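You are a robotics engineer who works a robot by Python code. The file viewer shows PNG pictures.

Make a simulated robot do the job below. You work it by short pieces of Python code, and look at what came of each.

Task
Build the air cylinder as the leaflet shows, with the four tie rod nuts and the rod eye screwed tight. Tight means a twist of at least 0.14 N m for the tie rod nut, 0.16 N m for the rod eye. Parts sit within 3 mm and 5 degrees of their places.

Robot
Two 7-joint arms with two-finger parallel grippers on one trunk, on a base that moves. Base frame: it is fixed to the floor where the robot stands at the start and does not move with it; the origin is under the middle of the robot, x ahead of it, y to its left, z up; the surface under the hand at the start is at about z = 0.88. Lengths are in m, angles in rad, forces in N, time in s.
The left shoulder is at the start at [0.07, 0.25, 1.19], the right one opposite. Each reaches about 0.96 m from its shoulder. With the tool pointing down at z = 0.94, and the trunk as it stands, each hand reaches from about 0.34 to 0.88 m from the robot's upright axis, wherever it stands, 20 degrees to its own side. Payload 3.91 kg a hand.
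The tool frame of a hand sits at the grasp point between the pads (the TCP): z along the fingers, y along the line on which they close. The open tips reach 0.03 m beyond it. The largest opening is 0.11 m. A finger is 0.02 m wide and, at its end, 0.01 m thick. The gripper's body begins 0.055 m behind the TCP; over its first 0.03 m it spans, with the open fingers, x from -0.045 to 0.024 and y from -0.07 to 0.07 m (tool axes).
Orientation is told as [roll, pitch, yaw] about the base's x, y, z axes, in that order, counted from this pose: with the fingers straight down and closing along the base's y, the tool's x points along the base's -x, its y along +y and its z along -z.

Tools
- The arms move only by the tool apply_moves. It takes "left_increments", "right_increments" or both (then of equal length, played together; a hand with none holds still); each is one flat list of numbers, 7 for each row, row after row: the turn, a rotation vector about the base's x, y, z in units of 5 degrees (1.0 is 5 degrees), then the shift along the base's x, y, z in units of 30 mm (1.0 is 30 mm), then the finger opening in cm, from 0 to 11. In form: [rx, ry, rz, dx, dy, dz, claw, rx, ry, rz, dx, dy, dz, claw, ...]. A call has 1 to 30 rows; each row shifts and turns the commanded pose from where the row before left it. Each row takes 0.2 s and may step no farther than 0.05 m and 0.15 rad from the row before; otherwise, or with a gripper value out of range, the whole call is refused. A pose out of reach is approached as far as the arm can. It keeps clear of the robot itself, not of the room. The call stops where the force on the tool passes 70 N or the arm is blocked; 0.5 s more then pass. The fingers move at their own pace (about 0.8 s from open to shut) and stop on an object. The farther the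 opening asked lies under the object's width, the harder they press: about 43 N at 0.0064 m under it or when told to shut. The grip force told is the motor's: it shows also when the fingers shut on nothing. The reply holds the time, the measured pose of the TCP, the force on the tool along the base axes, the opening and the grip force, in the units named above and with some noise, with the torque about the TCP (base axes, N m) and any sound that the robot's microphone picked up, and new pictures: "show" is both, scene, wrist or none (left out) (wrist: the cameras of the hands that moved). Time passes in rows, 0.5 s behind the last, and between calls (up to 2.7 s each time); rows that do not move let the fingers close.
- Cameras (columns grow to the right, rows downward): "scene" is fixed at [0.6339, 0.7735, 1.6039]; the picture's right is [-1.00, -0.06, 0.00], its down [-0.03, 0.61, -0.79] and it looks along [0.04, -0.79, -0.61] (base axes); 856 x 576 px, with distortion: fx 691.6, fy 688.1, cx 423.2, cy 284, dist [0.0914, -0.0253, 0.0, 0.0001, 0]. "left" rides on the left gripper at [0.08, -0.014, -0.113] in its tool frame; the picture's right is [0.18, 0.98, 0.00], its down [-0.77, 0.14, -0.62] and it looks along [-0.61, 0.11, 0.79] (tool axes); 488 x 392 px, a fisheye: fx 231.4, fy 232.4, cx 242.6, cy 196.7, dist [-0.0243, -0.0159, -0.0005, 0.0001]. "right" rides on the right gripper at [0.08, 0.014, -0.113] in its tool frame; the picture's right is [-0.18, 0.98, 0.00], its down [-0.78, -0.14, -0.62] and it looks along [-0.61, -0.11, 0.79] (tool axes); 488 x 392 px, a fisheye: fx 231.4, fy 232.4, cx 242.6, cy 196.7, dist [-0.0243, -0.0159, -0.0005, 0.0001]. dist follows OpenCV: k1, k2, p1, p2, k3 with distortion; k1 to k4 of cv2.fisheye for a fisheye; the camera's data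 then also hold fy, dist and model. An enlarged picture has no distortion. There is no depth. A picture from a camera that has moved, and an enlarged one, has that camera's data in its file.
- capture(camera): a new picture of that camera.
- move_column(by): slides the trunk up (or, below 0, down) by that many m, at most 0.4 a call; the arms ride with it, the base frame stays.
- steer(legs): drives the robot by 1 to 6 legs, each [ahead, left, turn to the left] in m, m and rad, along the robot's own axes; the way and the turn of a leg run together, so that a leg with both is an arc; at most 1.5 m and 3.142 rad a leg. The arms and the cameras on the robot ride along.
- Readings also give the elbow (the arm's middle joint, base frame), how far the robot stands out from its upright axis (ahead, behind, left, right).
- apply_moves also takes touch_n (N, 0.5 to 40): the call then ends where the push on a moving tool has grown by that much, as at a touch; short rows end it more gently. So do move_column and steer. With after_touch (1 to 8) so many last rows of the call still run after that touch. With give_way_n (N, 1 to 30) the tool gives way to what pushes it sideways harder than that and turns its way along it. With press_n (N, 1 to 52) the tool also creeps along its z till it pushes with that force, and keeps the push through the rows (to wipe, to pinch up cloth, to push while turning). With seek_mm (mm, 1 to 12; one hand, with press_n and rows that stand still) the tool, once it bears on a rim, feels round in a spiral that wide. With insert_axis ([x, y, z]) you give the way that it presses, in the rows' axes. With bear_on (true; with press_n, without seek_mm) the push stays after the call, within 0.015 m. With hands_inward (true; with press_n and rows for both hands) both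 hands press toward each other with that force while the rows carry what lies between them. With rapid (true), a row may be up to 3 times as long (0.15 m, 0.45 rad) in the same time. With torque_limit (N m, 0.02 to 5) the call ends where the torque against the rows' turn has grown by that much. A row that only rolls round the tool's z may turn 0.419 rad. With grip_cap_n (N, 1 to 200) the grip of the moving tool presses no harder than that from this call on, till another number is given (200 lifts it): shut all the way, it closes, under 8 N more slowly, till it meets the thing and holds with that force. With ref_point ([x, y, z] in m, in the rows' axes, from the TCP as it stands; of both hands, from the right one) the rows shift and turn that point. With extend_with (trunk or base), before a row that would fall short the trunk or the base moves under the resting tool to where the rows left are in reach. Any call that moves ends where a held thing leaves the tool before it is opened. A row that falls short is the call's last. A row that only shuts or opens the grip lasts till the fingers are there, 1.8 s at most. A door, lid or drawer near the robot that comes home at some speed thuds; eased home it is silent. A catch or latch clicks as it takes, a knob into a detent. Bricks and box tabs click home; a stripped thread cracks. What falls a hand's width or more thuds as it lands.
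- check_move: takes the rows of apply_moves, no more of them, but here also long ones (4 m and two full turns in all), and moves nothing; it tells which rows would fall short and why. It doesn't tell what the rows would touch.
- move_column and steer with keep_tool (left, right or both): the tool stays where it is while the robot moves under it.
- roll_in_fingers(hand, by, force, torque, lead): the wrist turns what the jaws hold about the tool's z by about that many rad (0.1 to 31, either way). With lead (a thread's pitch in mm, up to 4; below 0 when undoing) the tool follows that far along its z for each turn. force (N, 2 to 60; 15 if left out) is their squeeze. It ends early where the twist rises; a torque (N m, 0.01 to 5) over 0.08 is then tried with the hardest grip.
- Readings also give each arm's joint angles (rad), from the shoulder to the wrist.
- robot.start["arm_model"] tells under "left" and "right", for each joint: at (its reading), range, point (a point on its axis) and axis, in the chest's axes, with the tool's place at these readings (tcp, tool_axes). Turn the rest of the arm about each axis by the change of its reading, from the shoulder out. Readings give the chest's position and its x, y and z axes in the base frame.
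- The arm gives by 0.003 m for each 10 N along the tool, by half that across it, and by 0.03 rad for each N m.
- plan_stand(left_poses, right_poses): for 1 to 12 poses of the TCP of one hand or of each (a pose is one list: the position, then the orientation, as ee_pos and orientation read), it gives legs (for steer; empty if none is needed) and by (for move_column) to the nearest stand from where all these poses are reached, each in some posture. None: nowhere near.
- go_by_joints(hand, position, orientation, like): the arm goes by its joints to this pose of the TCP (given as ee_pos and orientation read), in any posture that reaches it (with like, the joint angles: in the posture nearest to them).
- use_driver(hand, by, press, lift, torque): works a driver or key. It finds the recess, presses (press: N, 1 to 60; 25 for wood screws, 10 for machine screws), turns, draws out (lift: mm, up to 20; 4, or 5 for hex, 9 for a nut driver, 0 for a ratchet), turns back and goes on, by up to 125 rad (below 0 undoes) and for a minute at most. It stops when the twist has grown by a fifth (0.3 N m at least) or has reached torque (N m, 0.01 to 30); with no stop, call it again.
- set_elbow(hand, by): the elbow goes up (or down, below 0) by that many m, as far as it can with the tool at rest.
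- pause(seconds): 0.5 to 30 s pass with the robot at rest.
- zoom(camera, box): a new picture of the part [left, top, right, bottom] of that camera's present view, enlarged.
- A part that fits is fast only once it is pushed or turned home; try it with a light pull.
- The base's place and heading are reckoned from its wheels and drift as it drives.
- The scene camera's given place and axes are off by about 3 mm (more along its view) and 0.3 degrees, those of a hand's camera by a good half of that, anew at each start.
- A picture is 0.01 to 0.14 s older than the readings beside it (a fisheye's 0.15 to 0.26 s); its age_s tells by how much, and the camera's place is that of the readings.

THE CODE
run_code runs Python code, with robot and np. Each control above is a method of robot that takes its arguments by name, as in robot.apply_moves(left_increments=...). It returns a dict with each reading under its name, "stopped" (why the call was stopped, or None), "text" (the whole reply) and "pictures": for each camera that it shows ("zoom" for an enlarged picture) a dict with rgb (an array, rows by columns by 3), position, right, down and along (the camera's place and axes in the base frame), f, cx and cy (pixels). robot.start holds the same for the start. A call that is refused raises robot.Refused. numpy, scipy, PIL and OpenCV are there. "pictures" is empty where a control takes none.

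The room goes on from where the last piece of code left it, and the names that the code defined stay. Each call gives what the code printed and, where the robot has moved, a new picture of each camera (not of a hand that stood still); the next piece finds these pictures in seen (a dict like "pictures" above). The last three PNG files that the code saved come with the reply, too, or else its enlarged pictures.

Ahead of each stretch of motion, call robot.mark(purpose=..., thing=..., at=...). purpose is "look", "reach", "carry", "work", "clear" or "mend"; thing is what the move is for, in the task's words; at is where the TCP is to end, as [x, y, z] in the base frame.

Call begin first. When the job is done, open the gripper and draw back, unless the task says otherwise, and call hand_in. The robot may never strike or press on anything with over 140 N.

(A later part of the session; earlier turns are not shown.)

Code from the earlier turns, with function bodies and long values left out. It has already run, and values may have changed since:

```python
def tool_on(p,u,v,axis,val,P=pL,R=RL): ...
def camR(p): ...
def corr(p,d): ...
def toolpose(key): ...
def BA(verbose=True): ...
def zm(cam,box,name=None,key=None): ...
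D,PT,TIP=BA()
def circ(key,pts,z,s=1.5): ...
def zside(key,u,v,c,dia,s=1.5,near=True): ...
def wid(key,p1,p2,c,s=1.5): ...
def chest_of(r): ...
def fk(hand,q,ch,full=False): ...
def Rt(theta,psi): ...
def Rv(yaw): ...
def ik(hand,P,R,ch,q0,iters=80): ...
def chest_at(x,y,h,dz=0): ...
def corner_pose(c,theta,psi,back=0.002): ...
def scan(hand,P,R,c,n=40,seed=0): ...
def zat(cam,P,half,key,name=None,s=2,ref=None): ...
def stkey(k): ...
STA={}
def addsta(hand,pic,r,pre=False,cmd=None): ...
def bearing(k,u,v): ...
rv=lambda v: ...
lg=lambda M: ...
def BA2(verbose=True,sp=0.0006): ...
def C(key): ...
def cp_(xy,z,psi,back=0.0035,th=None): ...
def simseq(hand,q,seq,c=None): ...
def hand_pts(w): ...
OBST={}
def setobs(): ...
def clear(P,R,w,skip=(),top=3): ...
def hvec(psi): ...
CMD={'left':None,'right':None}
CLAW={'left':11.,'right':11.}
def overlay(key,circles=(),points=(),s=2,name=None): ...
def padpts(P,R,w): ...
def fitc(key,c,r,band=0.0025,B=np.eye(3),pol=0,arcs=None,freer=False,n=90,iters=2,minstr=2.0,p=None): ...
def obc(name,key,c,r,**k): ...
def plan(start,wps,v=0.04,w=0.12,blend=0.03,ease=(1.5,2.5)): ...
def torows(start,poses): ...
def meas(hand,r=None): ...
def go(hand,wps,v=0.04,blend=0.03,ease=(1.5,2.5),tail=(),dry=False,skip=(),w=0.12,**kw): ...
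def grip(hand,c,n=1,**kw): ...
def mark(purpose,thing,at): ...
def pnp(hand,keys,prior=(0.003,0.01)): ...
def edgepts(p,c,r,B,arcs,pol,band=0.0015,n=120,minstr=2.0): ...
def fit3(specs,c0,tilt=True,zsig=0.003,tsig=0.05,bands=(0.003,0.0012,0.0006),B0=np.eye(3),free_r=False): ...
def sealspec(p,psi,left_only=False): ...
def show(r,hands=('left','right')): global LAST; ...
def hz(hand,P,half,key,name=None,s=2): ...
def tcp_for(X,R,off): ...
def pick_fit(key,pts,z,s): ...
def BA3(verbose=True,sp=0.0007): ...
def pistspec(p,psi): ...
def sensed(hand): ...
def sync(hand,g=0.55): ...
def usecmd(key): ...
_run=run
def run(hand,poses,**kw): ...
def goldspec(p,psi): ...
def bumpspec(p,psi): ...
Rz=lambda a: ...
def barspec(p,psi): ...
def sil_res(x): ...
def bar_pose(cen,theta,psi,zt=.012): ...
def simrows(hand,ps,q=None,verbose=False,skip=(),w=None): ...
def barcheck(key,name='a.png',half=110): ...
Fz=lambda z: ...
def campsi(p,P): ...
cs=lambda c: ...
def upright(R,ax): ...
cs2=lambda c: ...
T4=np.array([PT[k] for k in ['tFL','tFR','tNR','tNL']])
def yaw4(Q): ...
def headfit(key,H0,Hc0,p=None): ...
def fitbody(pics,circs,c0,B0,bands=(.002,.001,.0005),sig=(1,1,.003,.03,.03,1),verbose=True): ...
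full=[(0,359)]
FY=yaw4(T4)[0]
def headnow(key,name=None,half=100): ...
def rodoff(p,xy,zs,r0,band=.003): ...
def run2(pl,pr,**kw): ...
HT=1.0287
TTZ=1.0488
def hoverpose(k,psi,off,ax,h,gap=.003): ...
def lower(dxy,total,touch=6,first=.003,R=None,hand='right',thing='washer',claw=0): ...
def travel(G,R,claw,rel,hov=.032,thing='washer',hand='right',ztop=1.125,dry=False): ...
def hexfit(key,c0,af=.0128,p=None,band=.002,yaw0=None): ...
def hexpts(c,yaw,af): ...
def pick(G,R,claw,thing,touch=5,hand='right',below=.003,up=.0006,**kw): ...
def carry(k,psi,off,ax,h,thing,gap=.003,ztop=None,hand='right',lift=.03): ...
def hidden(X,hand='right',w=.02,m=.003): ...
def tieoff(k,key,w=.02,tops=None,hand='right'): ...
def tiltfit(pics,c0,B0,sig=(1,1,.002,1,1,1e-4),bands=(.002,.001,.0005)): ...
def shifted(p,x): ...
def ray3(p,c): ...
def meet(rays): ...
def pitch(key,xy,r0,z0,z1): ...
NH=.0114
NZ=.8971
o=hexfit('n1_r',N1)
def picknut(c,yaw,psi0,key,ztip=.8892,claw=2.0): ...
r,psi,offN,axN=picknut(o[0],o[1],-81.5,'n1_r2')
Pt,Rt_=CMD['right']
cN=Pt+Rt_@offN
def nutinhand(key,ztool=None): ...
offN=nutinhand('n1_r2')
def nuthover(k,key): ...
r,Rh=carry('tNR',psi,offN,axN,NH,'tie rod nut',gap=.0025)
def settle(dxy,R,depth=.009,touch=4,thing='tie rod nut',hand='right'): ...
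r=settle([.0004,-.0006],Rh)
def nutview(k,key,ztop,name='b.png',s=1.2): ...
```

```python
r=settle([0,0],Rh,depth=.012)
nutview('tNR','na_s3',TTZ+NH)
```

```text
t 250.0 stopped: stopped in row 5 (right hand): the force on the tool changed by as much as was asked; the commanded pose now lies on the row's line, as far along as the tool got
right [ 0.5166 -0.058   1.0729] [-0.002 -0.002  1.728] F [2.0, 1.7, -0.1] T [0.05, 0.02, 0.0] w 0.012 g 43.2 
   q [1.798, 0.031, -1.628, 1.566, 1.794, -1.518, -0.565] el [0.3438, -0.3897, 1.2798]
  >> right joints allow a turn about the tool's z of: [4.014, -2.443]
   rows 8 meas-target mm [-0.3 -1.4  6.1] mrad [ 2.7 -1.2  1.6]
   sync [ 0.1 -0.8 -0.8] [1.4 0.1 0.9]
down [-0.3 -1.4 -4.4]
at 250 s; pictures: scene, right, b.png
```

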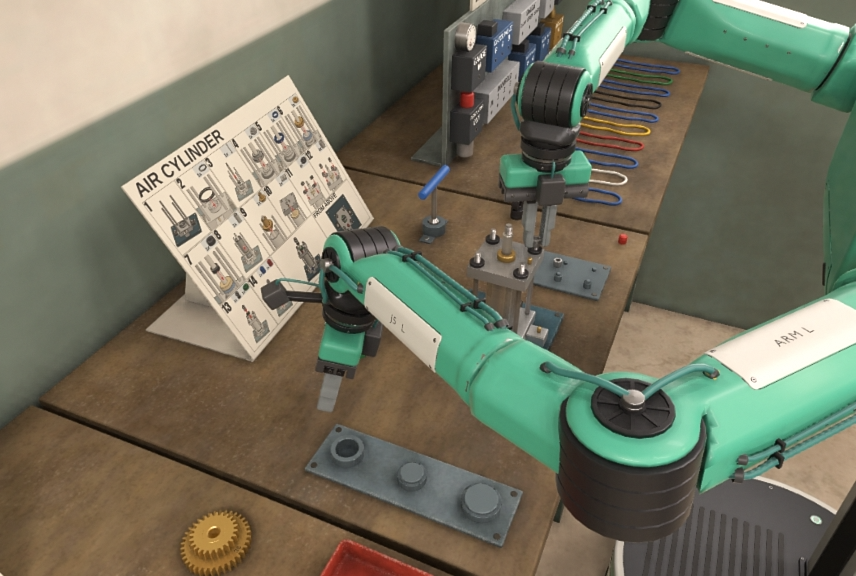

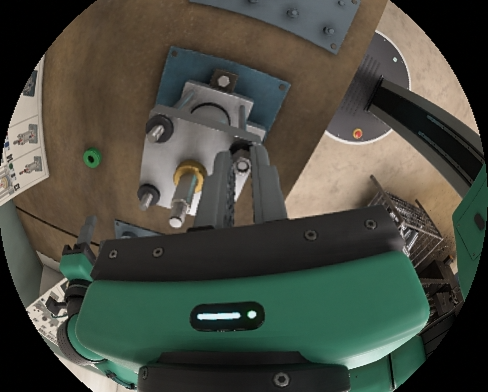

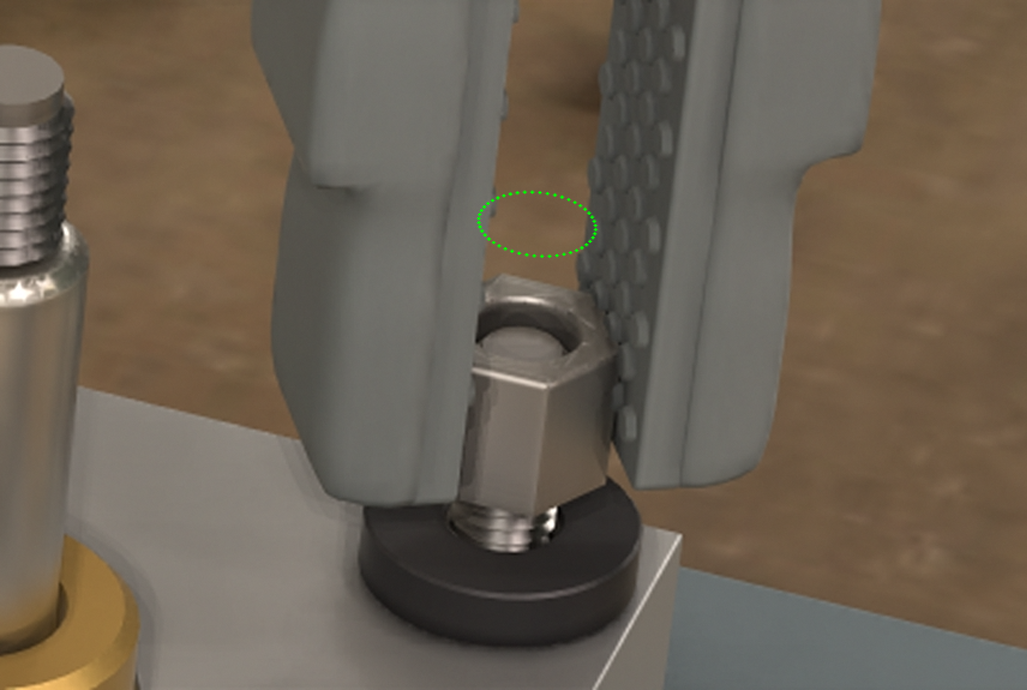

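```python
def roll(by,k,key,lead=1.25,torque=.22,force=20,thing='tie rod nut',hand='right',zend=None):
    P,_=CMD[hand]; mark('work',thing,P-[0,0,by/2/np.pi*lead*1e-3])
    r=robot.roll_in_fingers(hand=hand,by=by,force=force,torque=torque,lead=lead); show(r,[hand])
    CMD[hand]=meas(hand,r); CMD[hand]=sensed(hand); CLAW[hand]=r[hand+'_grip_width']*100
    print('moved',np.round((CMD[hand][0]-P)*1e3,1))
    if k: nutview(k,key,1.0337+NH)
    return r
r=roll(13,'tNR','na_s4')
```

```text
t 286.5 stopped: None
right [ 0.5165 -0.0557  1.0707] [ 0.004 -0.011 -1.734] F [0.0, -0.1, 0.1] T [-0.03, -0.02, 0.02] w 0.0203 g 0.1 
   q [1.36, -0.056, -1.147, 1.564, 1.325, -2.002, 2.89] el [0.3589, -0.3594, 1.1167]
  >> fingers rolled: 13.003 | strokes: 5
moved [ 0.1  1.2 -2. ]
at 287 s; pictures: scene, right, b.png
```

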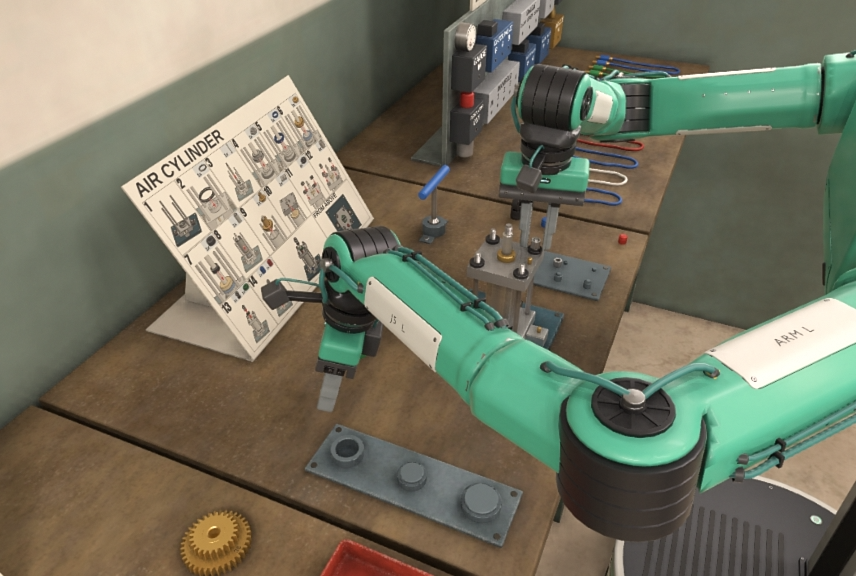

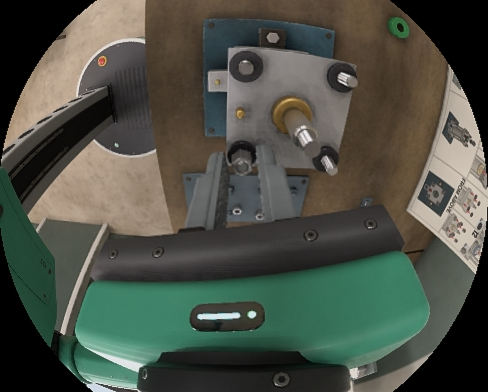

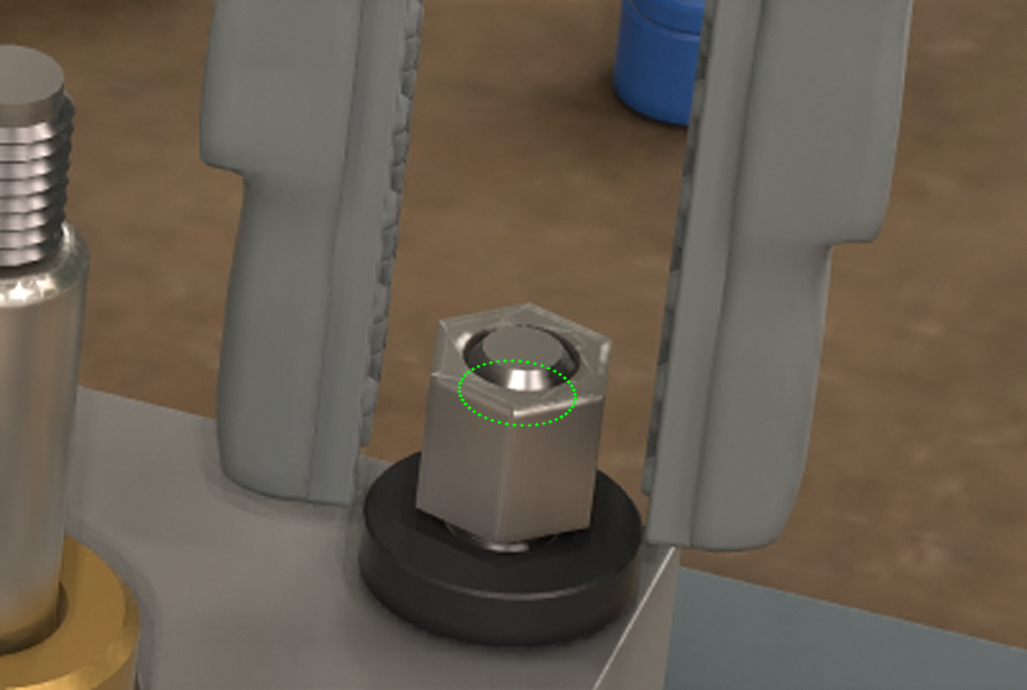

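```python
r=roll(21,'tNR','na_s5')
```

```text
t 349.7 stopped: None
right [ 0.5173 -0.0571  1.0676] [-0.002 -0.015 -1.384] F [0.0, 0.5, -0.3] T [0.0, -0.03, 0.0] w 0.0214 g 0.2 
   q [1.34, -0.061, -1.138, 1.564, 1.3, -2.014, 2.536] el [0.3573, -0.3566, 1.1081]
  >> fingers rolled: 18.5 | strokes: 7
moved [ 0.3  0.2 -3.4]
at 350 s; pictures: scene, right, b.png
```

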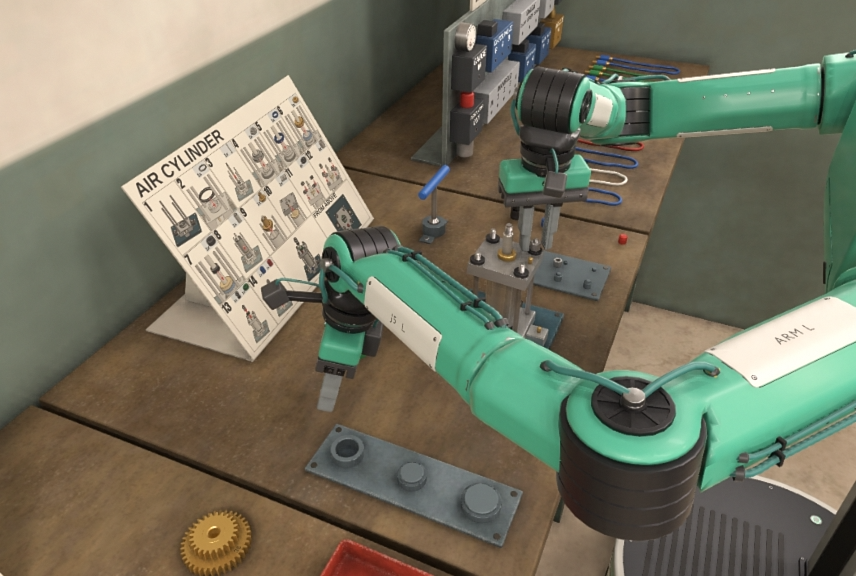

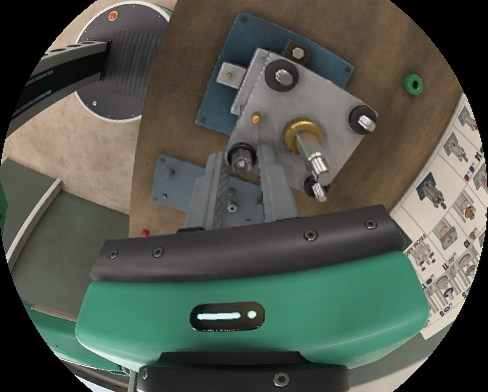

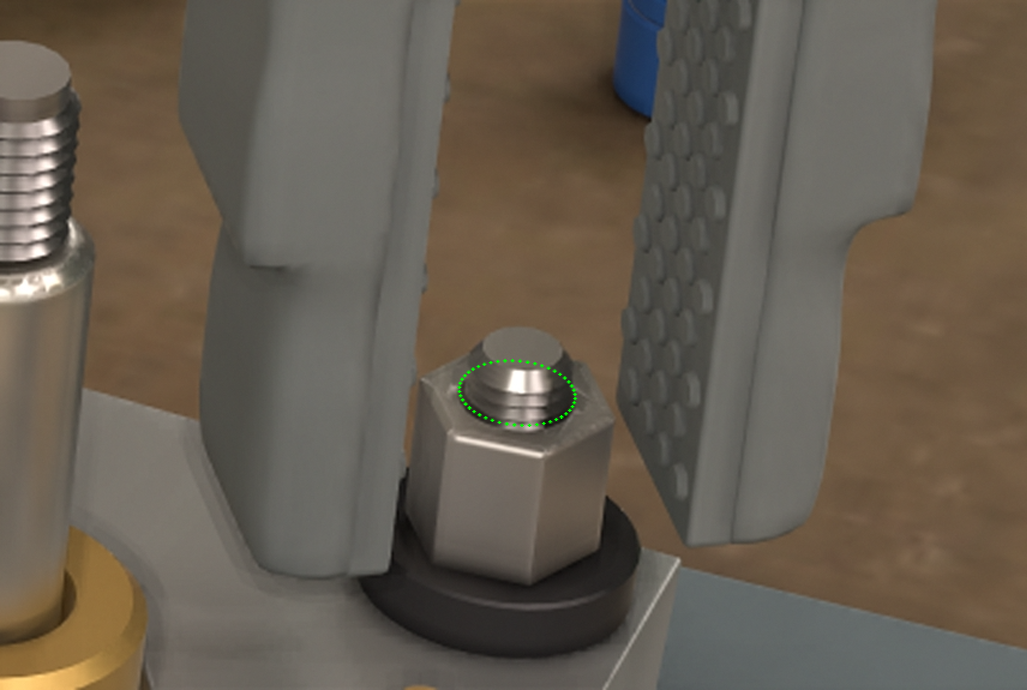

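```python
print(r['text']); print({k:v for k,v in r.items() if k not in('text','pictures') and not k.startswith(('left','right'))})
zat('scene',Fz(1.02),40,'hd_s9')
hc=[Fz(HT)+Rz(FY)@np.array([sx*.0427,sy*.0427,0]) for sx in (1,-1) for sy in (1,-1)]
overlay('hd_s9',points=hc+[h-[0,0,.017] for h in hc],circles=[(np.r_[t[:2],1.0337],.0101) for t in T4]+[(Fz(1.0057),.0247)],name='a.png',s=1.5)
overlay('hd_s1',points=hc+[h-[0,0,.017] for h in hc],name='b.png',s=1.2)
```

```text
time_s: 349.7
left_ee_pos: [0.7851, 0.136, 0.9606]
left_orientation: [-0.009, 0.256, 3.138]
left_ft_force: [-0.7, 0.9, -0.2]
left_mean force: [-0.04, -0.24, -0.11]
left_torque: [-0.02, -0.04, 0.01]
left_grip_width: 0.0537
left_finger_force: 0.2
left_joint angles: [1.518, 0.958, -1.607, 1.529, 1.325, -1.344, -2.178]
left_elbow: [0.4958, 0.4163, 1.1771]
right_ee_pos: [0.5173, -0.0571, 1.0676]
right_orientation: [-0.002, -0.015, -1.384]
right_ft_force: [0.0, 0.5, -0.3]
right_mean force: [-0.64, -0.21, -0.1]
right_torque: [0.0, -0.03, 0.0]
right_grip_width: 0.0214
right_finger_force: 0.2
right_joint angles: [1.34, -0.061, -1.138, 1.564, 1.3, -2.014, 2.536]
right_elbow: [0.3573, -0.3566, 1.1081]
trunk travel left (down, up): [-0.625, 0.315]
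robot x, y, heading: [-0.0009, 0.0013, -0.362]
stands out: [0.751, 0.29, 0.641, 0.311]
chest position: [0.0072, 0.0005, 1.1911]
chest axes: [[0.9357, -0.3527, -0.0042], [0.3527, 0.9357, -0.0019], [0.0046, 0.0003, 1.0]]
fingers rolled: 18.5
strokes: 7
{'stopped': None, 'time_s': 349.7, 'trunk travel left (down, up)': [-0.625, 0.315], 'robot x, y, heading': [-0.0009, 0.0013, -0.362], 'stands out': [0.751, 0.29, 0.641, 0.311], 'chest position': [0.0072, 0.0005, 1.1911], 'chest axes': [[0.9357, -0.3527, -0.0042], [0.3527, 0.9357, -0.0019], [0.0046, 0.0003, 1.0]], 'fingers rolled': 18.5, 'strokes': 7}
at 350 s; pictures: a.png, b.png
```

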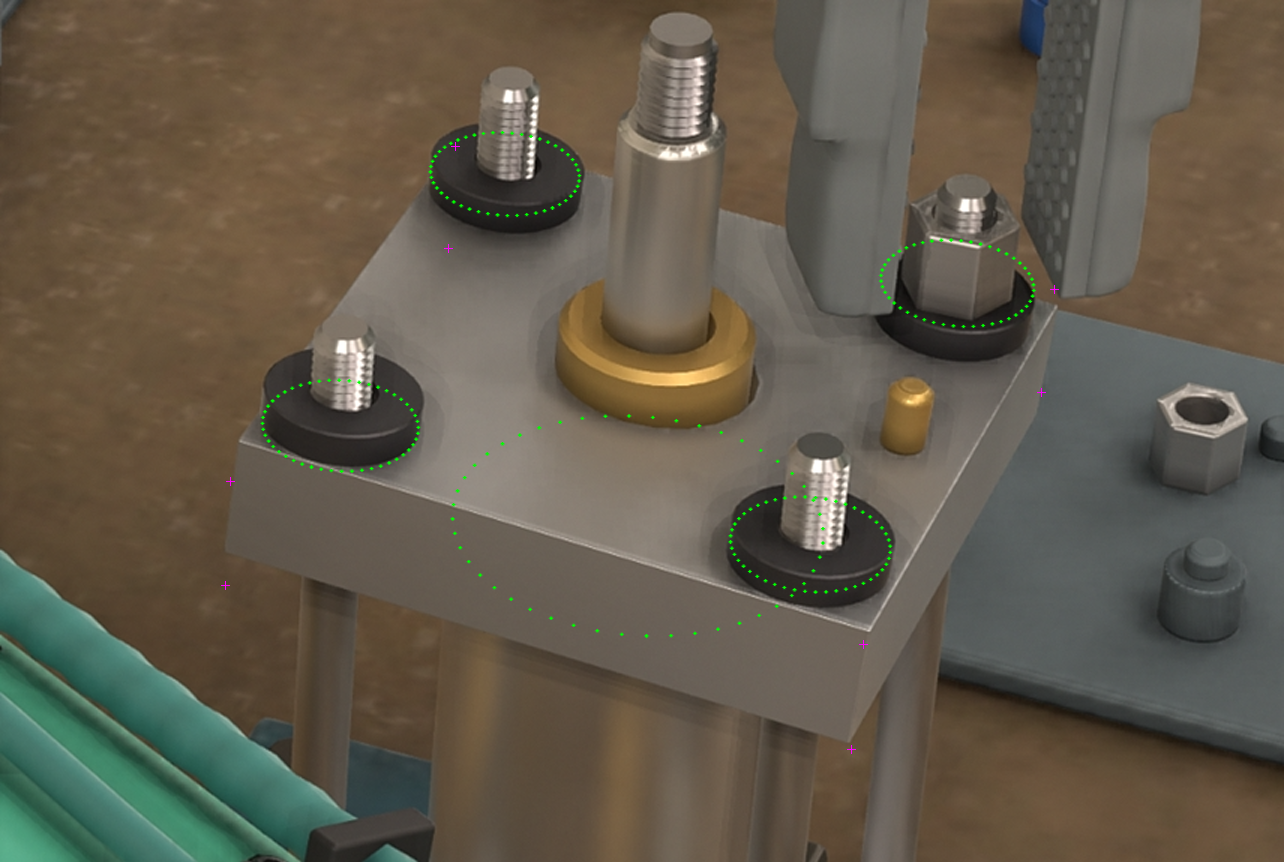

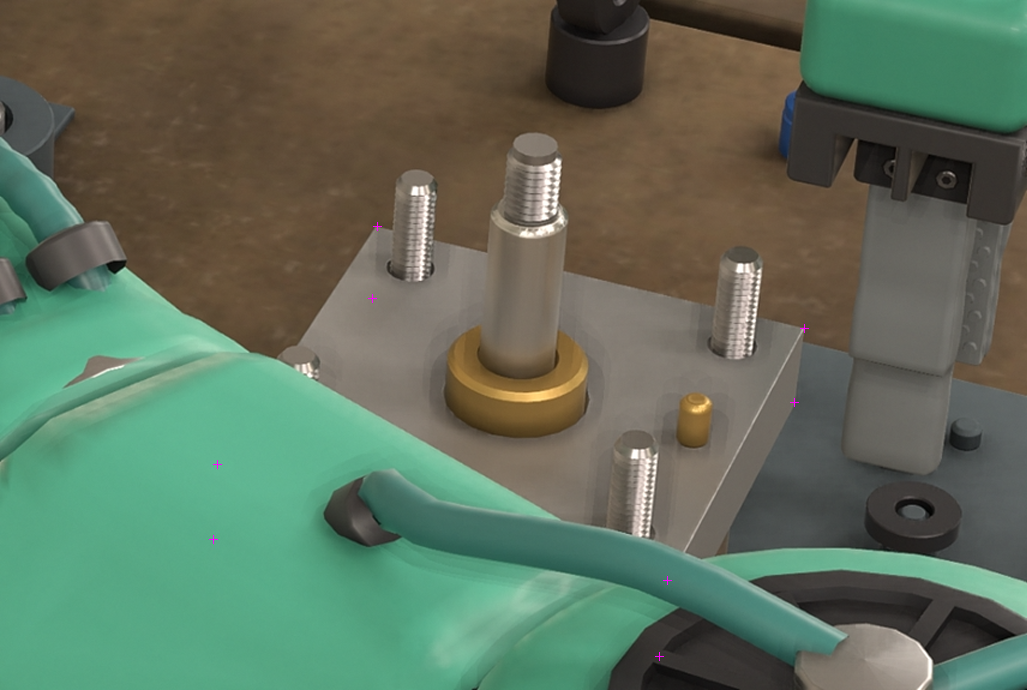

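```python
def psi_of(R): return np.degrees(np.arctan2(R[1,0],R[0,0]))
def rodtop(k,key,hand='right'):
    hz(hand,PT[k],20,key); c,r_,res,n=fitc(key,PT[k],.00292,band=.0025); print('rod top seen at',np.round((c-PT[k])*1e3,2),round(r_*1e3,2),round(res,3),n); return c
c=rodtop('tNR','na_r6'); P,R=CMD['right']; print('tool axis at nut - rod',np.round(((P+R[:,2]*.027)-c)*1e3,2),psi_of(R))
ps0=psi_of(R); G=np.r_[c[:2],P[2]+.0003]; R0_=Rt(0,ps0)
mark('mend','tie rod nut',G)
r=_run('right',[(G,R0_,0),(G,R0_,0)])
n=16; rows=[(G,Rz(np.degrees(4.8)*s)@R0_,0) for s in np.interp(np.arange(1,n+1),[0,1,n-1,n],[0,.5/(n-1),1-.5/(n-1),1])]
try: r=run('right',rows)
except robot.Refused as e: print('refused',e)
def headview(key,name='a.png',s=1.5):
    zat('scene',Fz(1.03),34,key); overlay(key,points=hc+[h-[0,0,.017] for h in hc],circles=[(np.r_[t[:2],1.0337],.0101) for t in T4],name=name,s=s)
headview('hd_s10')
```

```text
rod top seen at [-0.38 -0.11  0.  ] 2.96 0.05 89
tool axis at nut - rod [ 0.23  0.08 -8.74] 100.64222819414573
t 350.2 stopped: None
right [ 0.517  -0.0567  1.0675] [ 0.    -0.001 -1.381] F [0.1, 0.0, -0.2] T [-0.03, -0.09, 0.02] w 0.0121 g 43.5 
   q [1.356, -0.049, -1.155, 1.567, 1.33, -1.983, 2.541] el [0.3565, -0.3614, 1.1163]
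  >> right joints allow a turn about the tool's z of: [0.349, -5.411]
   rows 2 meas-target mm [-0.1 -0.5  0.1] mrad [-1.  -0.2  4.1]
t 353.8 stopped: None
right [ 0.5174 -0.0574  1.0676] [ 0.     0.004 -2.87 ] F [1.8, 0.6, -0.1] T [0.01, -0.02, -0.02] w 0.012 g 43.1 
   q [1.56, 0.017, -1.382, 1.569, 1.553, -1.752, -2.225] el [0.3601, -0.3872, 1.194]
  >> right joints allow a turn about the tool's z of: [5.236, -0.698]
   rows 16 meas-target mm [ 0.3 -1.2  0.2] mrad [ 1.1 -3.9 -1.8]
   sync [ 0.8 -0.4  0. ] [ 2.5 -3.7 -1.8]
at 354 s; pictures: scene, right, a.png
```

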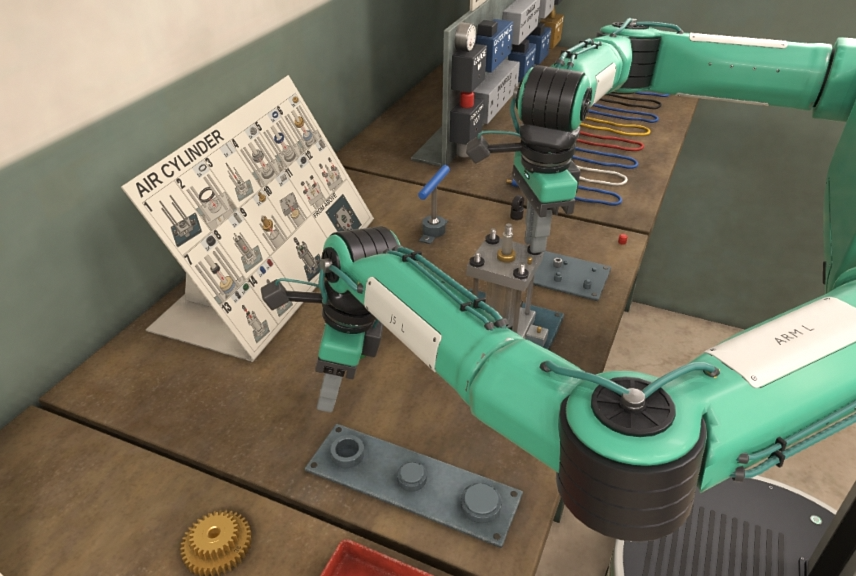

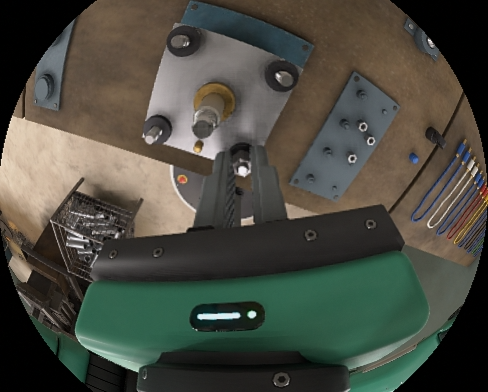

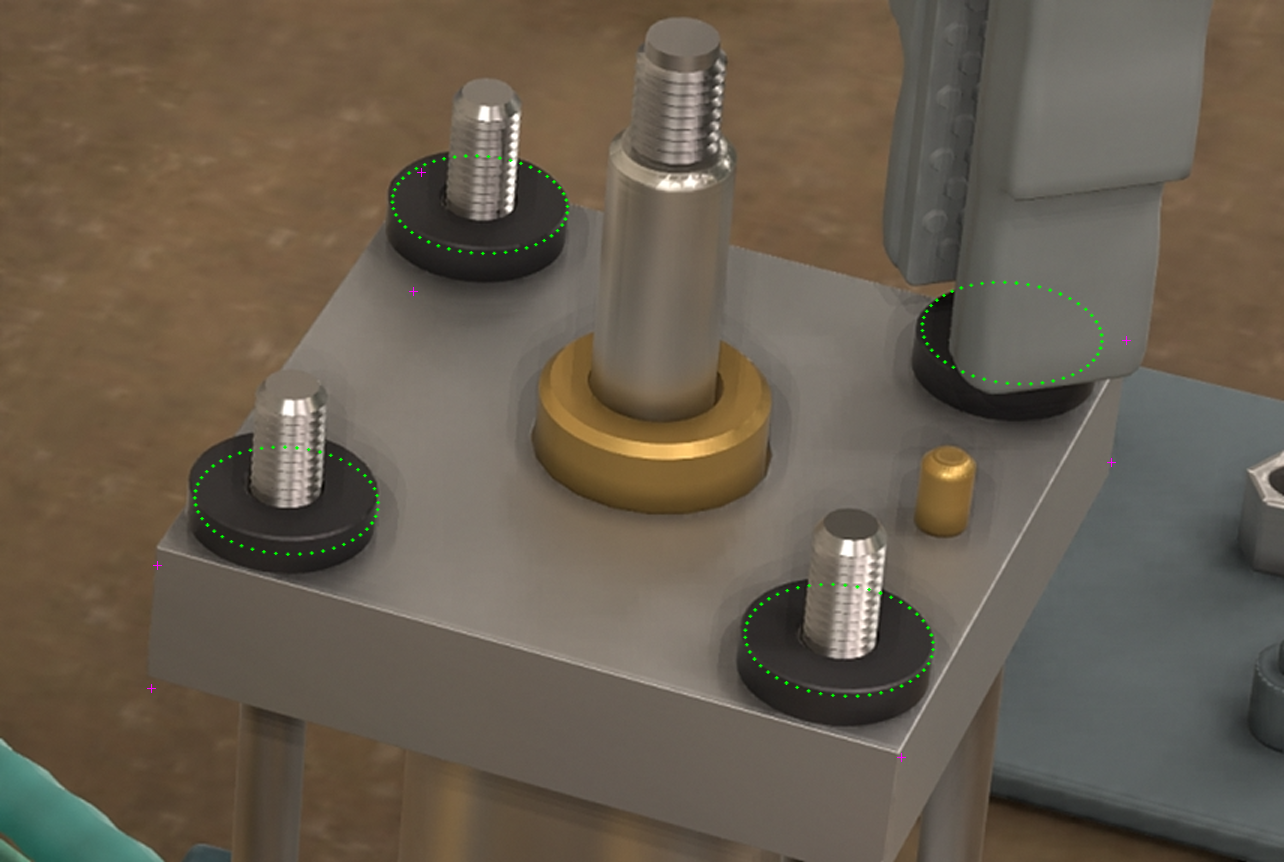

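```python
def zfit(key,xy,z0,r0,arcs,pol=0,band=.0012):
    "height of a level circle whose centre is near xy"
    p=C(key); c,r_,res,n=fitc(key,np.r_[xy[:2],z0],r0,band=band,arcs=arcs,pol=pol); o=np.array(p['position']); d=c-o
    t=((np.array(xy[:2])-o[:2])@d[:2])/(d[:2]@d[:2]); X=o+t*d; return round(X[2],4),round(r_*1e3,2),round(res,3),n
t=PT['tNR']
print('washer top before',zfit('na_s3',t,1.0337,.0101,[(-20,200)]))
print('rod top',zfit('na_s5',t,TTZ,.00292,full))
overlay('na_s4',circles=[(np.r_[t[:2],1.0337],.0101),(np.r_[t[:2],1.0482],.0043)],points=hexpts(np.r_[t[:2],1.0482],-11+0,.0125)+hexpts(np.r_[t[:2],1.0482-NH],-11,.013),name='a.png',s=1.4)
overlay('na_s5',circles=[(np.r_[t[:2],1.0325],.0101),(np.r_[t[:2],1.0445],.0043)],points=hexpts(np.r_[t[:2],1.0445],10.6,.0125)+hexpts(np.r_[t[:2],1.0445-NH],10.6,.013),name='b.png',s=1.4)
hz('right',t-[0,0,.01],26,'na_r7','c.png',1.6)
```

```text
washer top before (np.float64(1.0335), np.float64(10.39), 0.045, 52)
rod top (np.float64(1.0491), np.float64(2.93), 0.0, 89)
at 354 s; pictures: a.png, b.png, c.png
```

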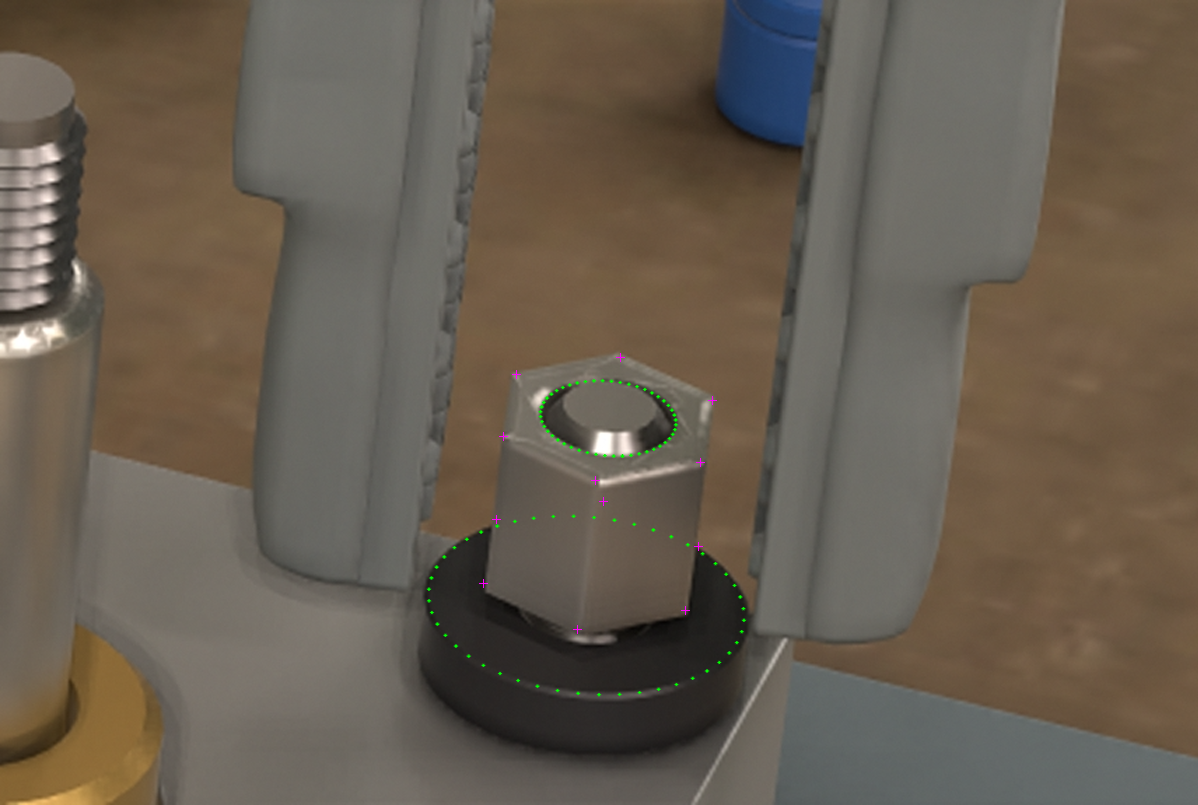

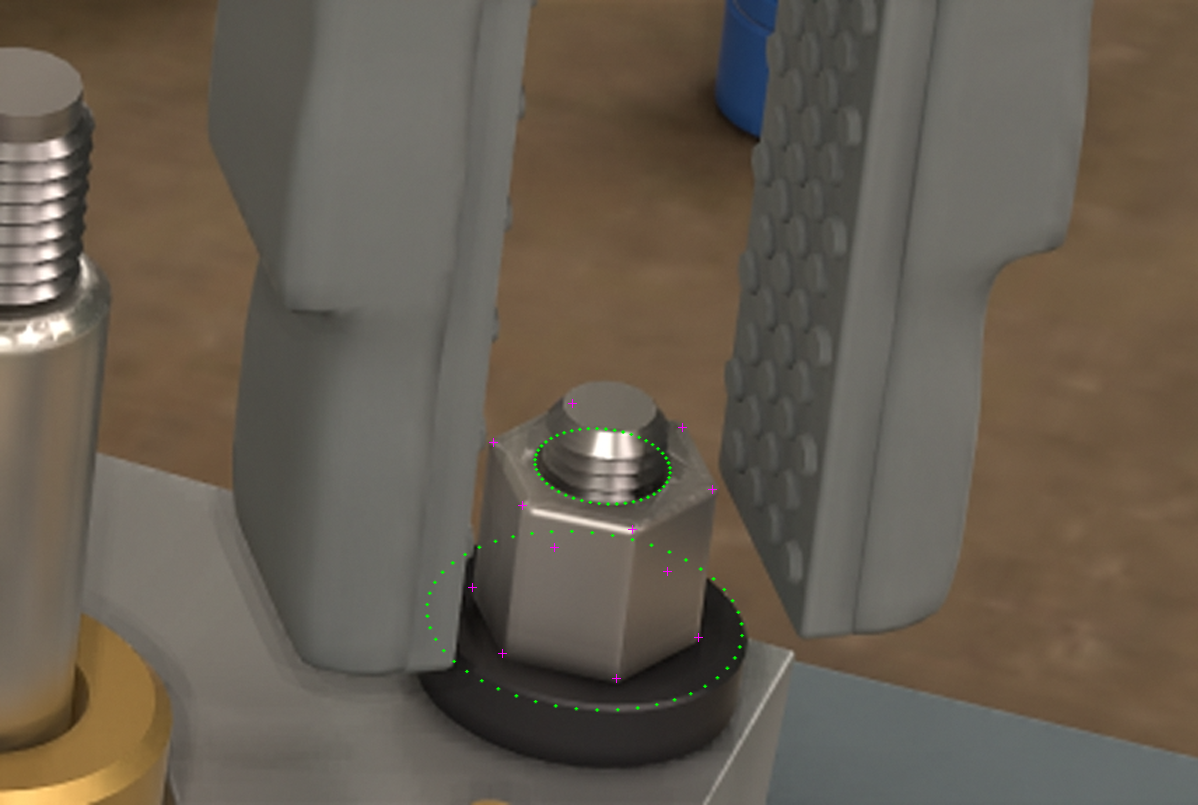

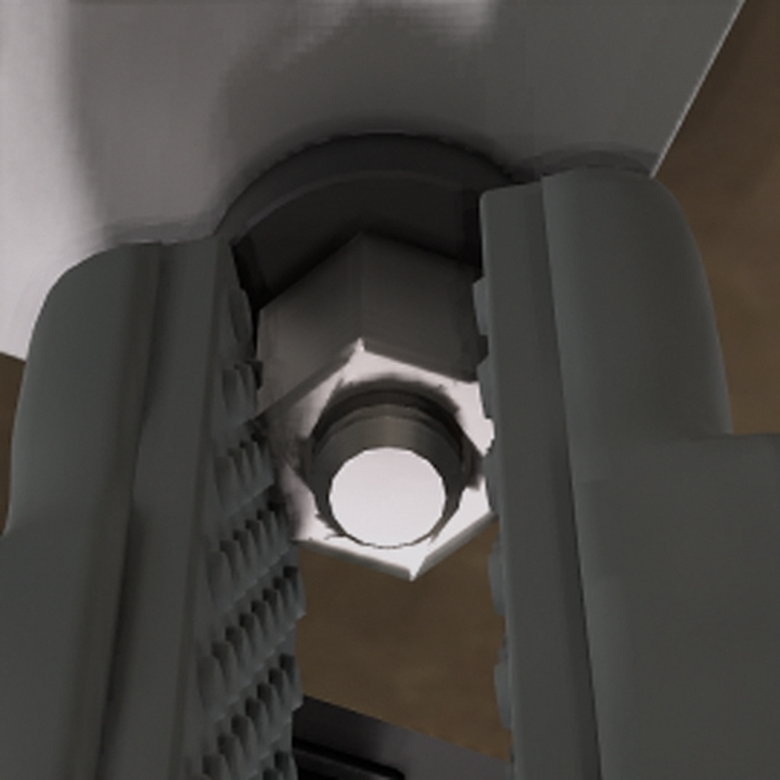

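```python
def spin(P,R,ang,claw,wmax=.33):
    n=int(np.ceil(abs(ang)/wmax))+1; s=np.interp(np.arange(1,n+1),[0,1,n-1,n],[0,.5/(n-1),1-.5/(n-1),1])
    return [(P,Rz(np.degrees(ang)*x)@R,claw) for x in s]
P,R=CMD['right']; R=Rt(0,psi_of(R)); P=np.r_[G[:2],P[2]+.0005]
mark('mend','tie rod nut',P)
a1=[(P,R,2.05)]+spin(P,R,-np.pi,2.05,.38); R1=a1[-1][1]
a2=[(P,R1,0),(P,R1,0)]+spin(P,R1,2.2,0)
r=run('right',a1+a2)
headview('hd_s11')
```

```text
t 358.9 stopped: None
right [ 0.5166 -0.0569  1.0673] [-0.003  0.004  2.472] F [3.8, -1.3, 1.9] T [0.06, -0.01, -0.01] w 0.012 g 43.2 
   q [1.569, 0.017, -1.384, 1.569, 1.562, -1.752, -1.285] el [0.3583, -0.3895, 1.1925]
  >> right joints allow a turn about the tool's z of: [4.189, -1.571]
   rows 21 meas-target mm [-0.5 -0.7 -0.6] mrad [-0.1 -5.  -0.4]
at 359 s; pictures: scene, right, a.png
```

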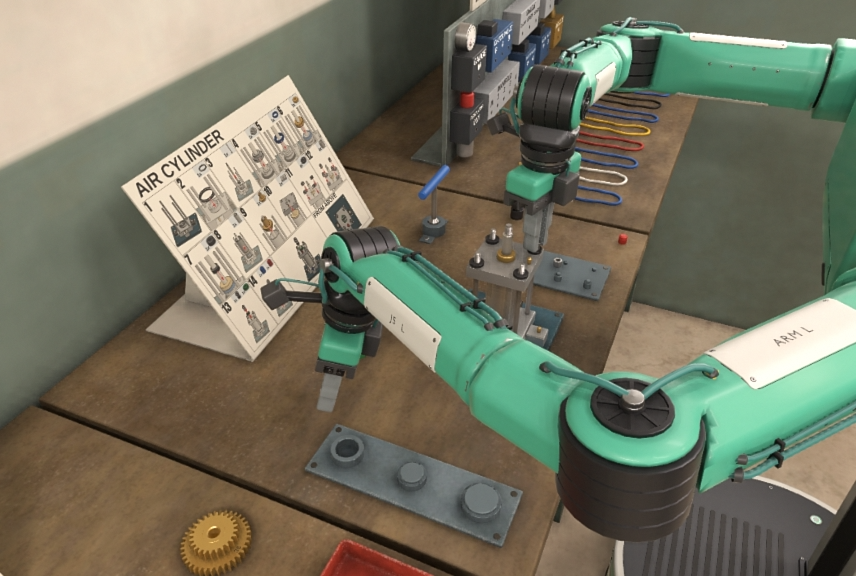

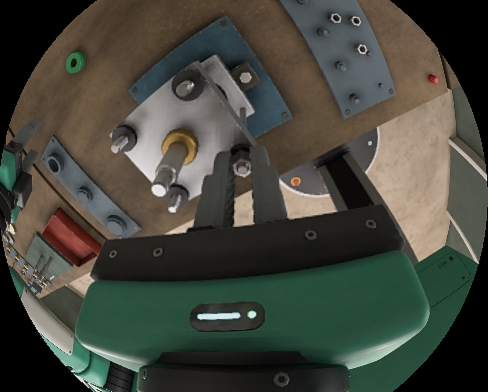

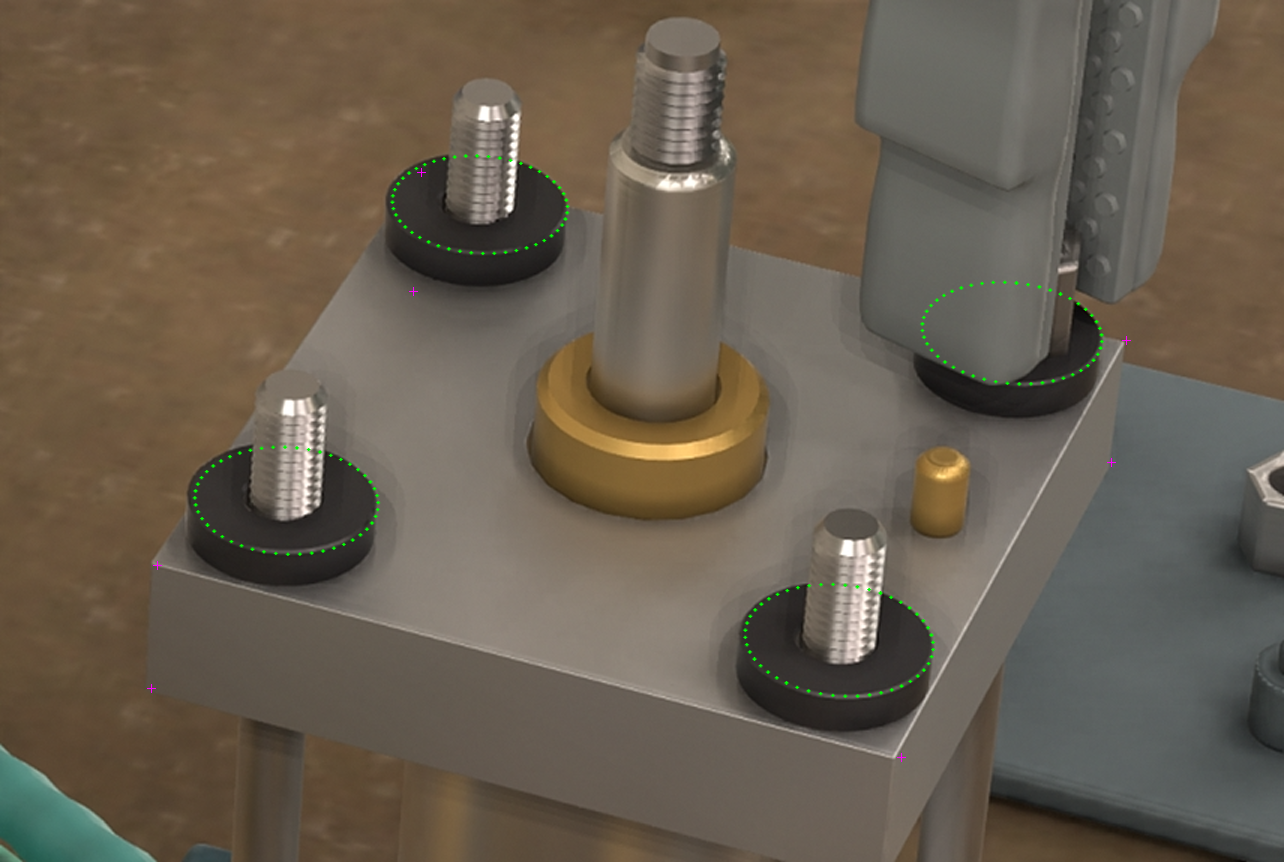

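```python
NH=.0119; NZ=.8974
OBST['tNR']=(*PT['tNR'][:2],.0075,1.0494)
CMD['right']=(CMD['right'][0],CMD['right'][1])
N2=np.array([.4514,-.2195,NZ])
r=travel(np.r_[N2[:2],.921],Rt(0,-79),2.4,2.05,hov=.028,ztop=1.105,thing='tie rod nut')
hz('right',N2,28,'n2_r'); o=hexfit('n2_r',N2); print(o,(o[0]-N2)*1e3)
P,R=CMD['right']
overlay('n2_r',points=hexpts(*o[:3])+list(padpts(np.r_[o[0][:2],.920],R,.012)),circles=[(o[0],.0043)],name='a.png',s=1.5)
zat('scene',N2-[0,0,.006],12,'n2_s'); overlay('n2_s',points=hexpts(N2,11,.0125)+hexpts(N2-[0,0,NH],11,.013),name='b.png',s=1.2)
```

```text
rows 11 max err 0.0001 max step 0.11 min|j6| 1.63 arm (133, 'headon', 10) hand ((18.8, 'tips', 'n2'), 10) end [ 1.37  0.46 -1.47  1.91  1.4  -1.63 -0.69] [ 0.26 -0.54  1.12]
t 363.1 stopped: None
right [ 0.4505 -0.2219  0.9506] [ 0.    -0.002  1.765] F [0.7, -0.3, 0.3] T [-0.02, -0.01, 0.0] w 0.0242 g 0.0 
   q [1.447, 0.475, -1.55, 1.932, 1.452, -1.573, -0.67] el [0.2584, -0.5417, 1.1427]
  >> right joints allow a turn about the tool's z of: [3.665, -2.269]
   rows 14 meas-target mm [-0.9 -2.4  1.6] mrad [2.  0.4 2.2]
   sync [-1.  -0.7  1.1] [ 1.4 -0.1  2.1]
(array([ 0.4527, -0.2197,  0.8974]), np.float64(11.256391343239654), np.float64(0.012507419847715162), np.float64(0.9089654703711333)) [ 1.3076 -0.2353  0.    ]
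at 363 s; pictures: scene, right, a.png, b.png
```

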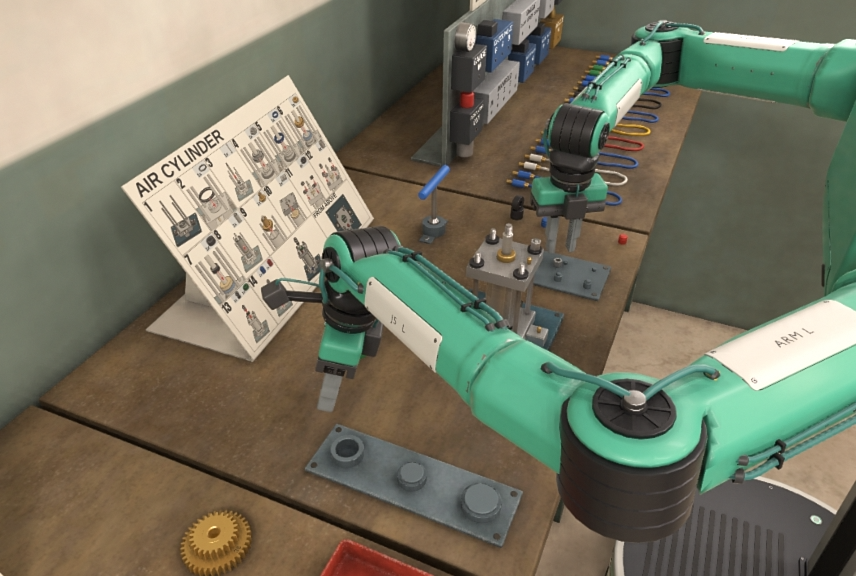

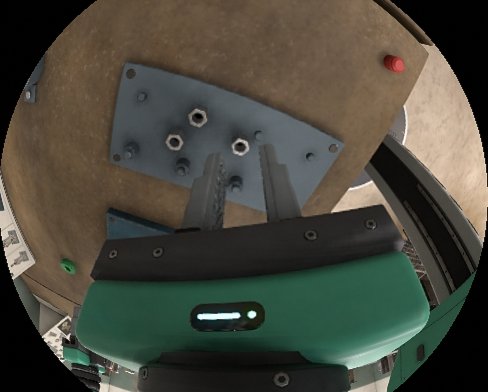

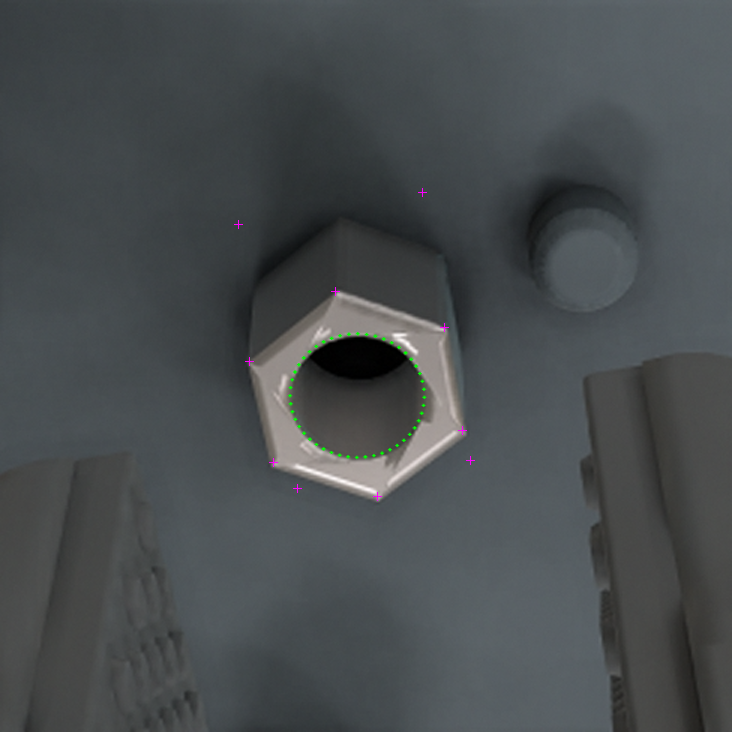

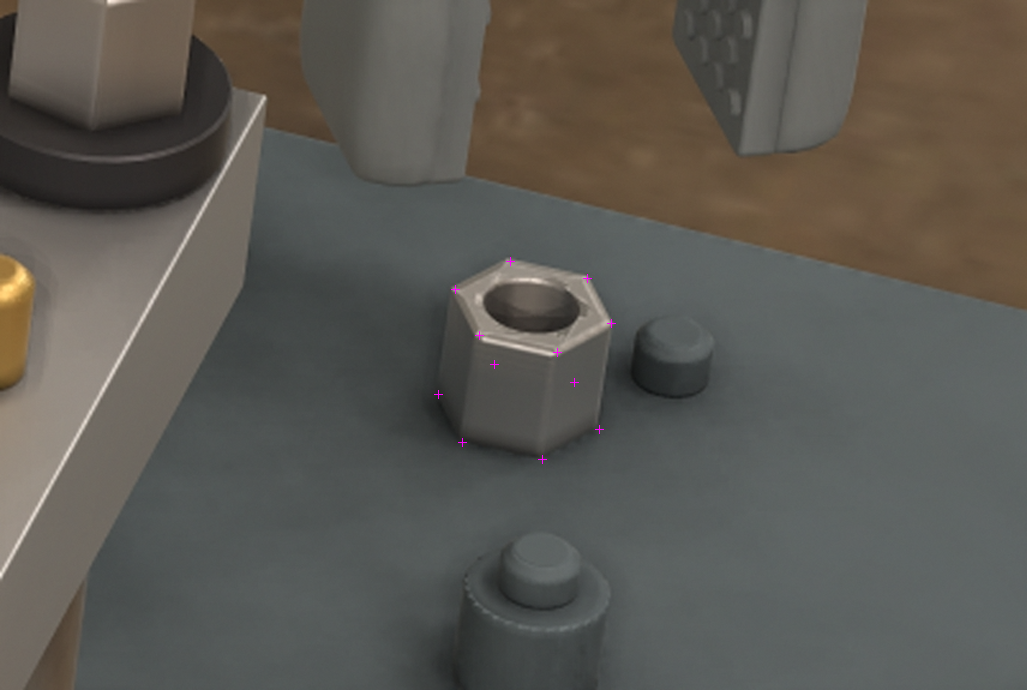

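```python
r,psi,offN,axN=picknut(o[0],o[1],-79,'n2_r2',ztip=.8912)
offN=nutinhand('n2_r2'); OBST.pop('n2')
if abs(r['right_grip_width']-.012)<.001:
    r,Rh=carry('tFL',psi,offN,axN,NH,'tie rod nut',gap=.0025,ztop=1.135)
    x,cw=nuthover('tFL','nb')
```

```text
t 365.0 stopped: None
right [ 0.4514 -0.2211  0.9214] [ 0.005 -0.001  1.766] F [-1.3, 0.3, 2.8] T [0.01, 0.1, 0.02] w 0.0118 g 43.4 
   q [1.405, 0.468, -1.578, 1.909, 1.405, -1.543, -0.681] el [0.2608, -0.5359, 1.1244]
  >> right joints allow a turn about the tool's z of: [3.84, -2.269]
   rows 7 meas-target mm [-1.3 -1.4  0.2] mrad [ 0.   5.1 -1.3]
   sync [-1.2 -1.3 -0.2] [ 0.3  4.9 -1.8]
psi -78.74360865676034 in hand [ 0.57  0.37 23.67] (np.float64(11.079120868028891), np.float64(0.012533133744680871), np.float64(0.5509352575808736))
hole in hand [ 0.44  0.01 23.67] 4.37 0.05 90
rows 17 max err 0.0002 max step 0.11 min|j6| 1.62 arm (129, 'rod', 16) hand ((9.6, 'tips', 'tFL'), 16) end [ 1.66 -0.19 -1.46  1.13  1.61 -1.7  -0.81] [ 0.37 -0.31  1.23]
t 369.2 stopped: None
right [ 0.5999 -0.0207  1.0857] [ 0.004 -0.001  1.766] F [-0.6, 0.2, 0.2] T [0.01, -0.02, 0.0] w 0.0118 g 42.9 
   q [1.665, -0.171, -1.45, 1.157, 1.613, -1.702, -0.791] el [0.3743, -0.3127, 1.2321]
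  >> right joints allow a turn about the tool's z of: [3.84, -2.094]
   rows 20 meas-target mm [-0.1 -1.1 -1.2] mrad [ 0.   1.4 -1.3]
   sync [ 0.5 -0.9 -0.9] [-1.3  1.3 -1.3]
tFR [ 0.09 -0.59] 2.87 0.05 90
tNL [ 0.68 -1.99] 2.89 0.021 90
tNR [ 1.11 -1.13] 2.89 0.022 90
rod [ 0.95 -1.86] 3.81 0.029 90
fixture offset mm [-0.1  -0.55 -2.06]
nut-rod (hand cam) [ 0.36  0.06 15.96]
at 369 s; pictures: scene, right, t.png, a.png, b.png
```

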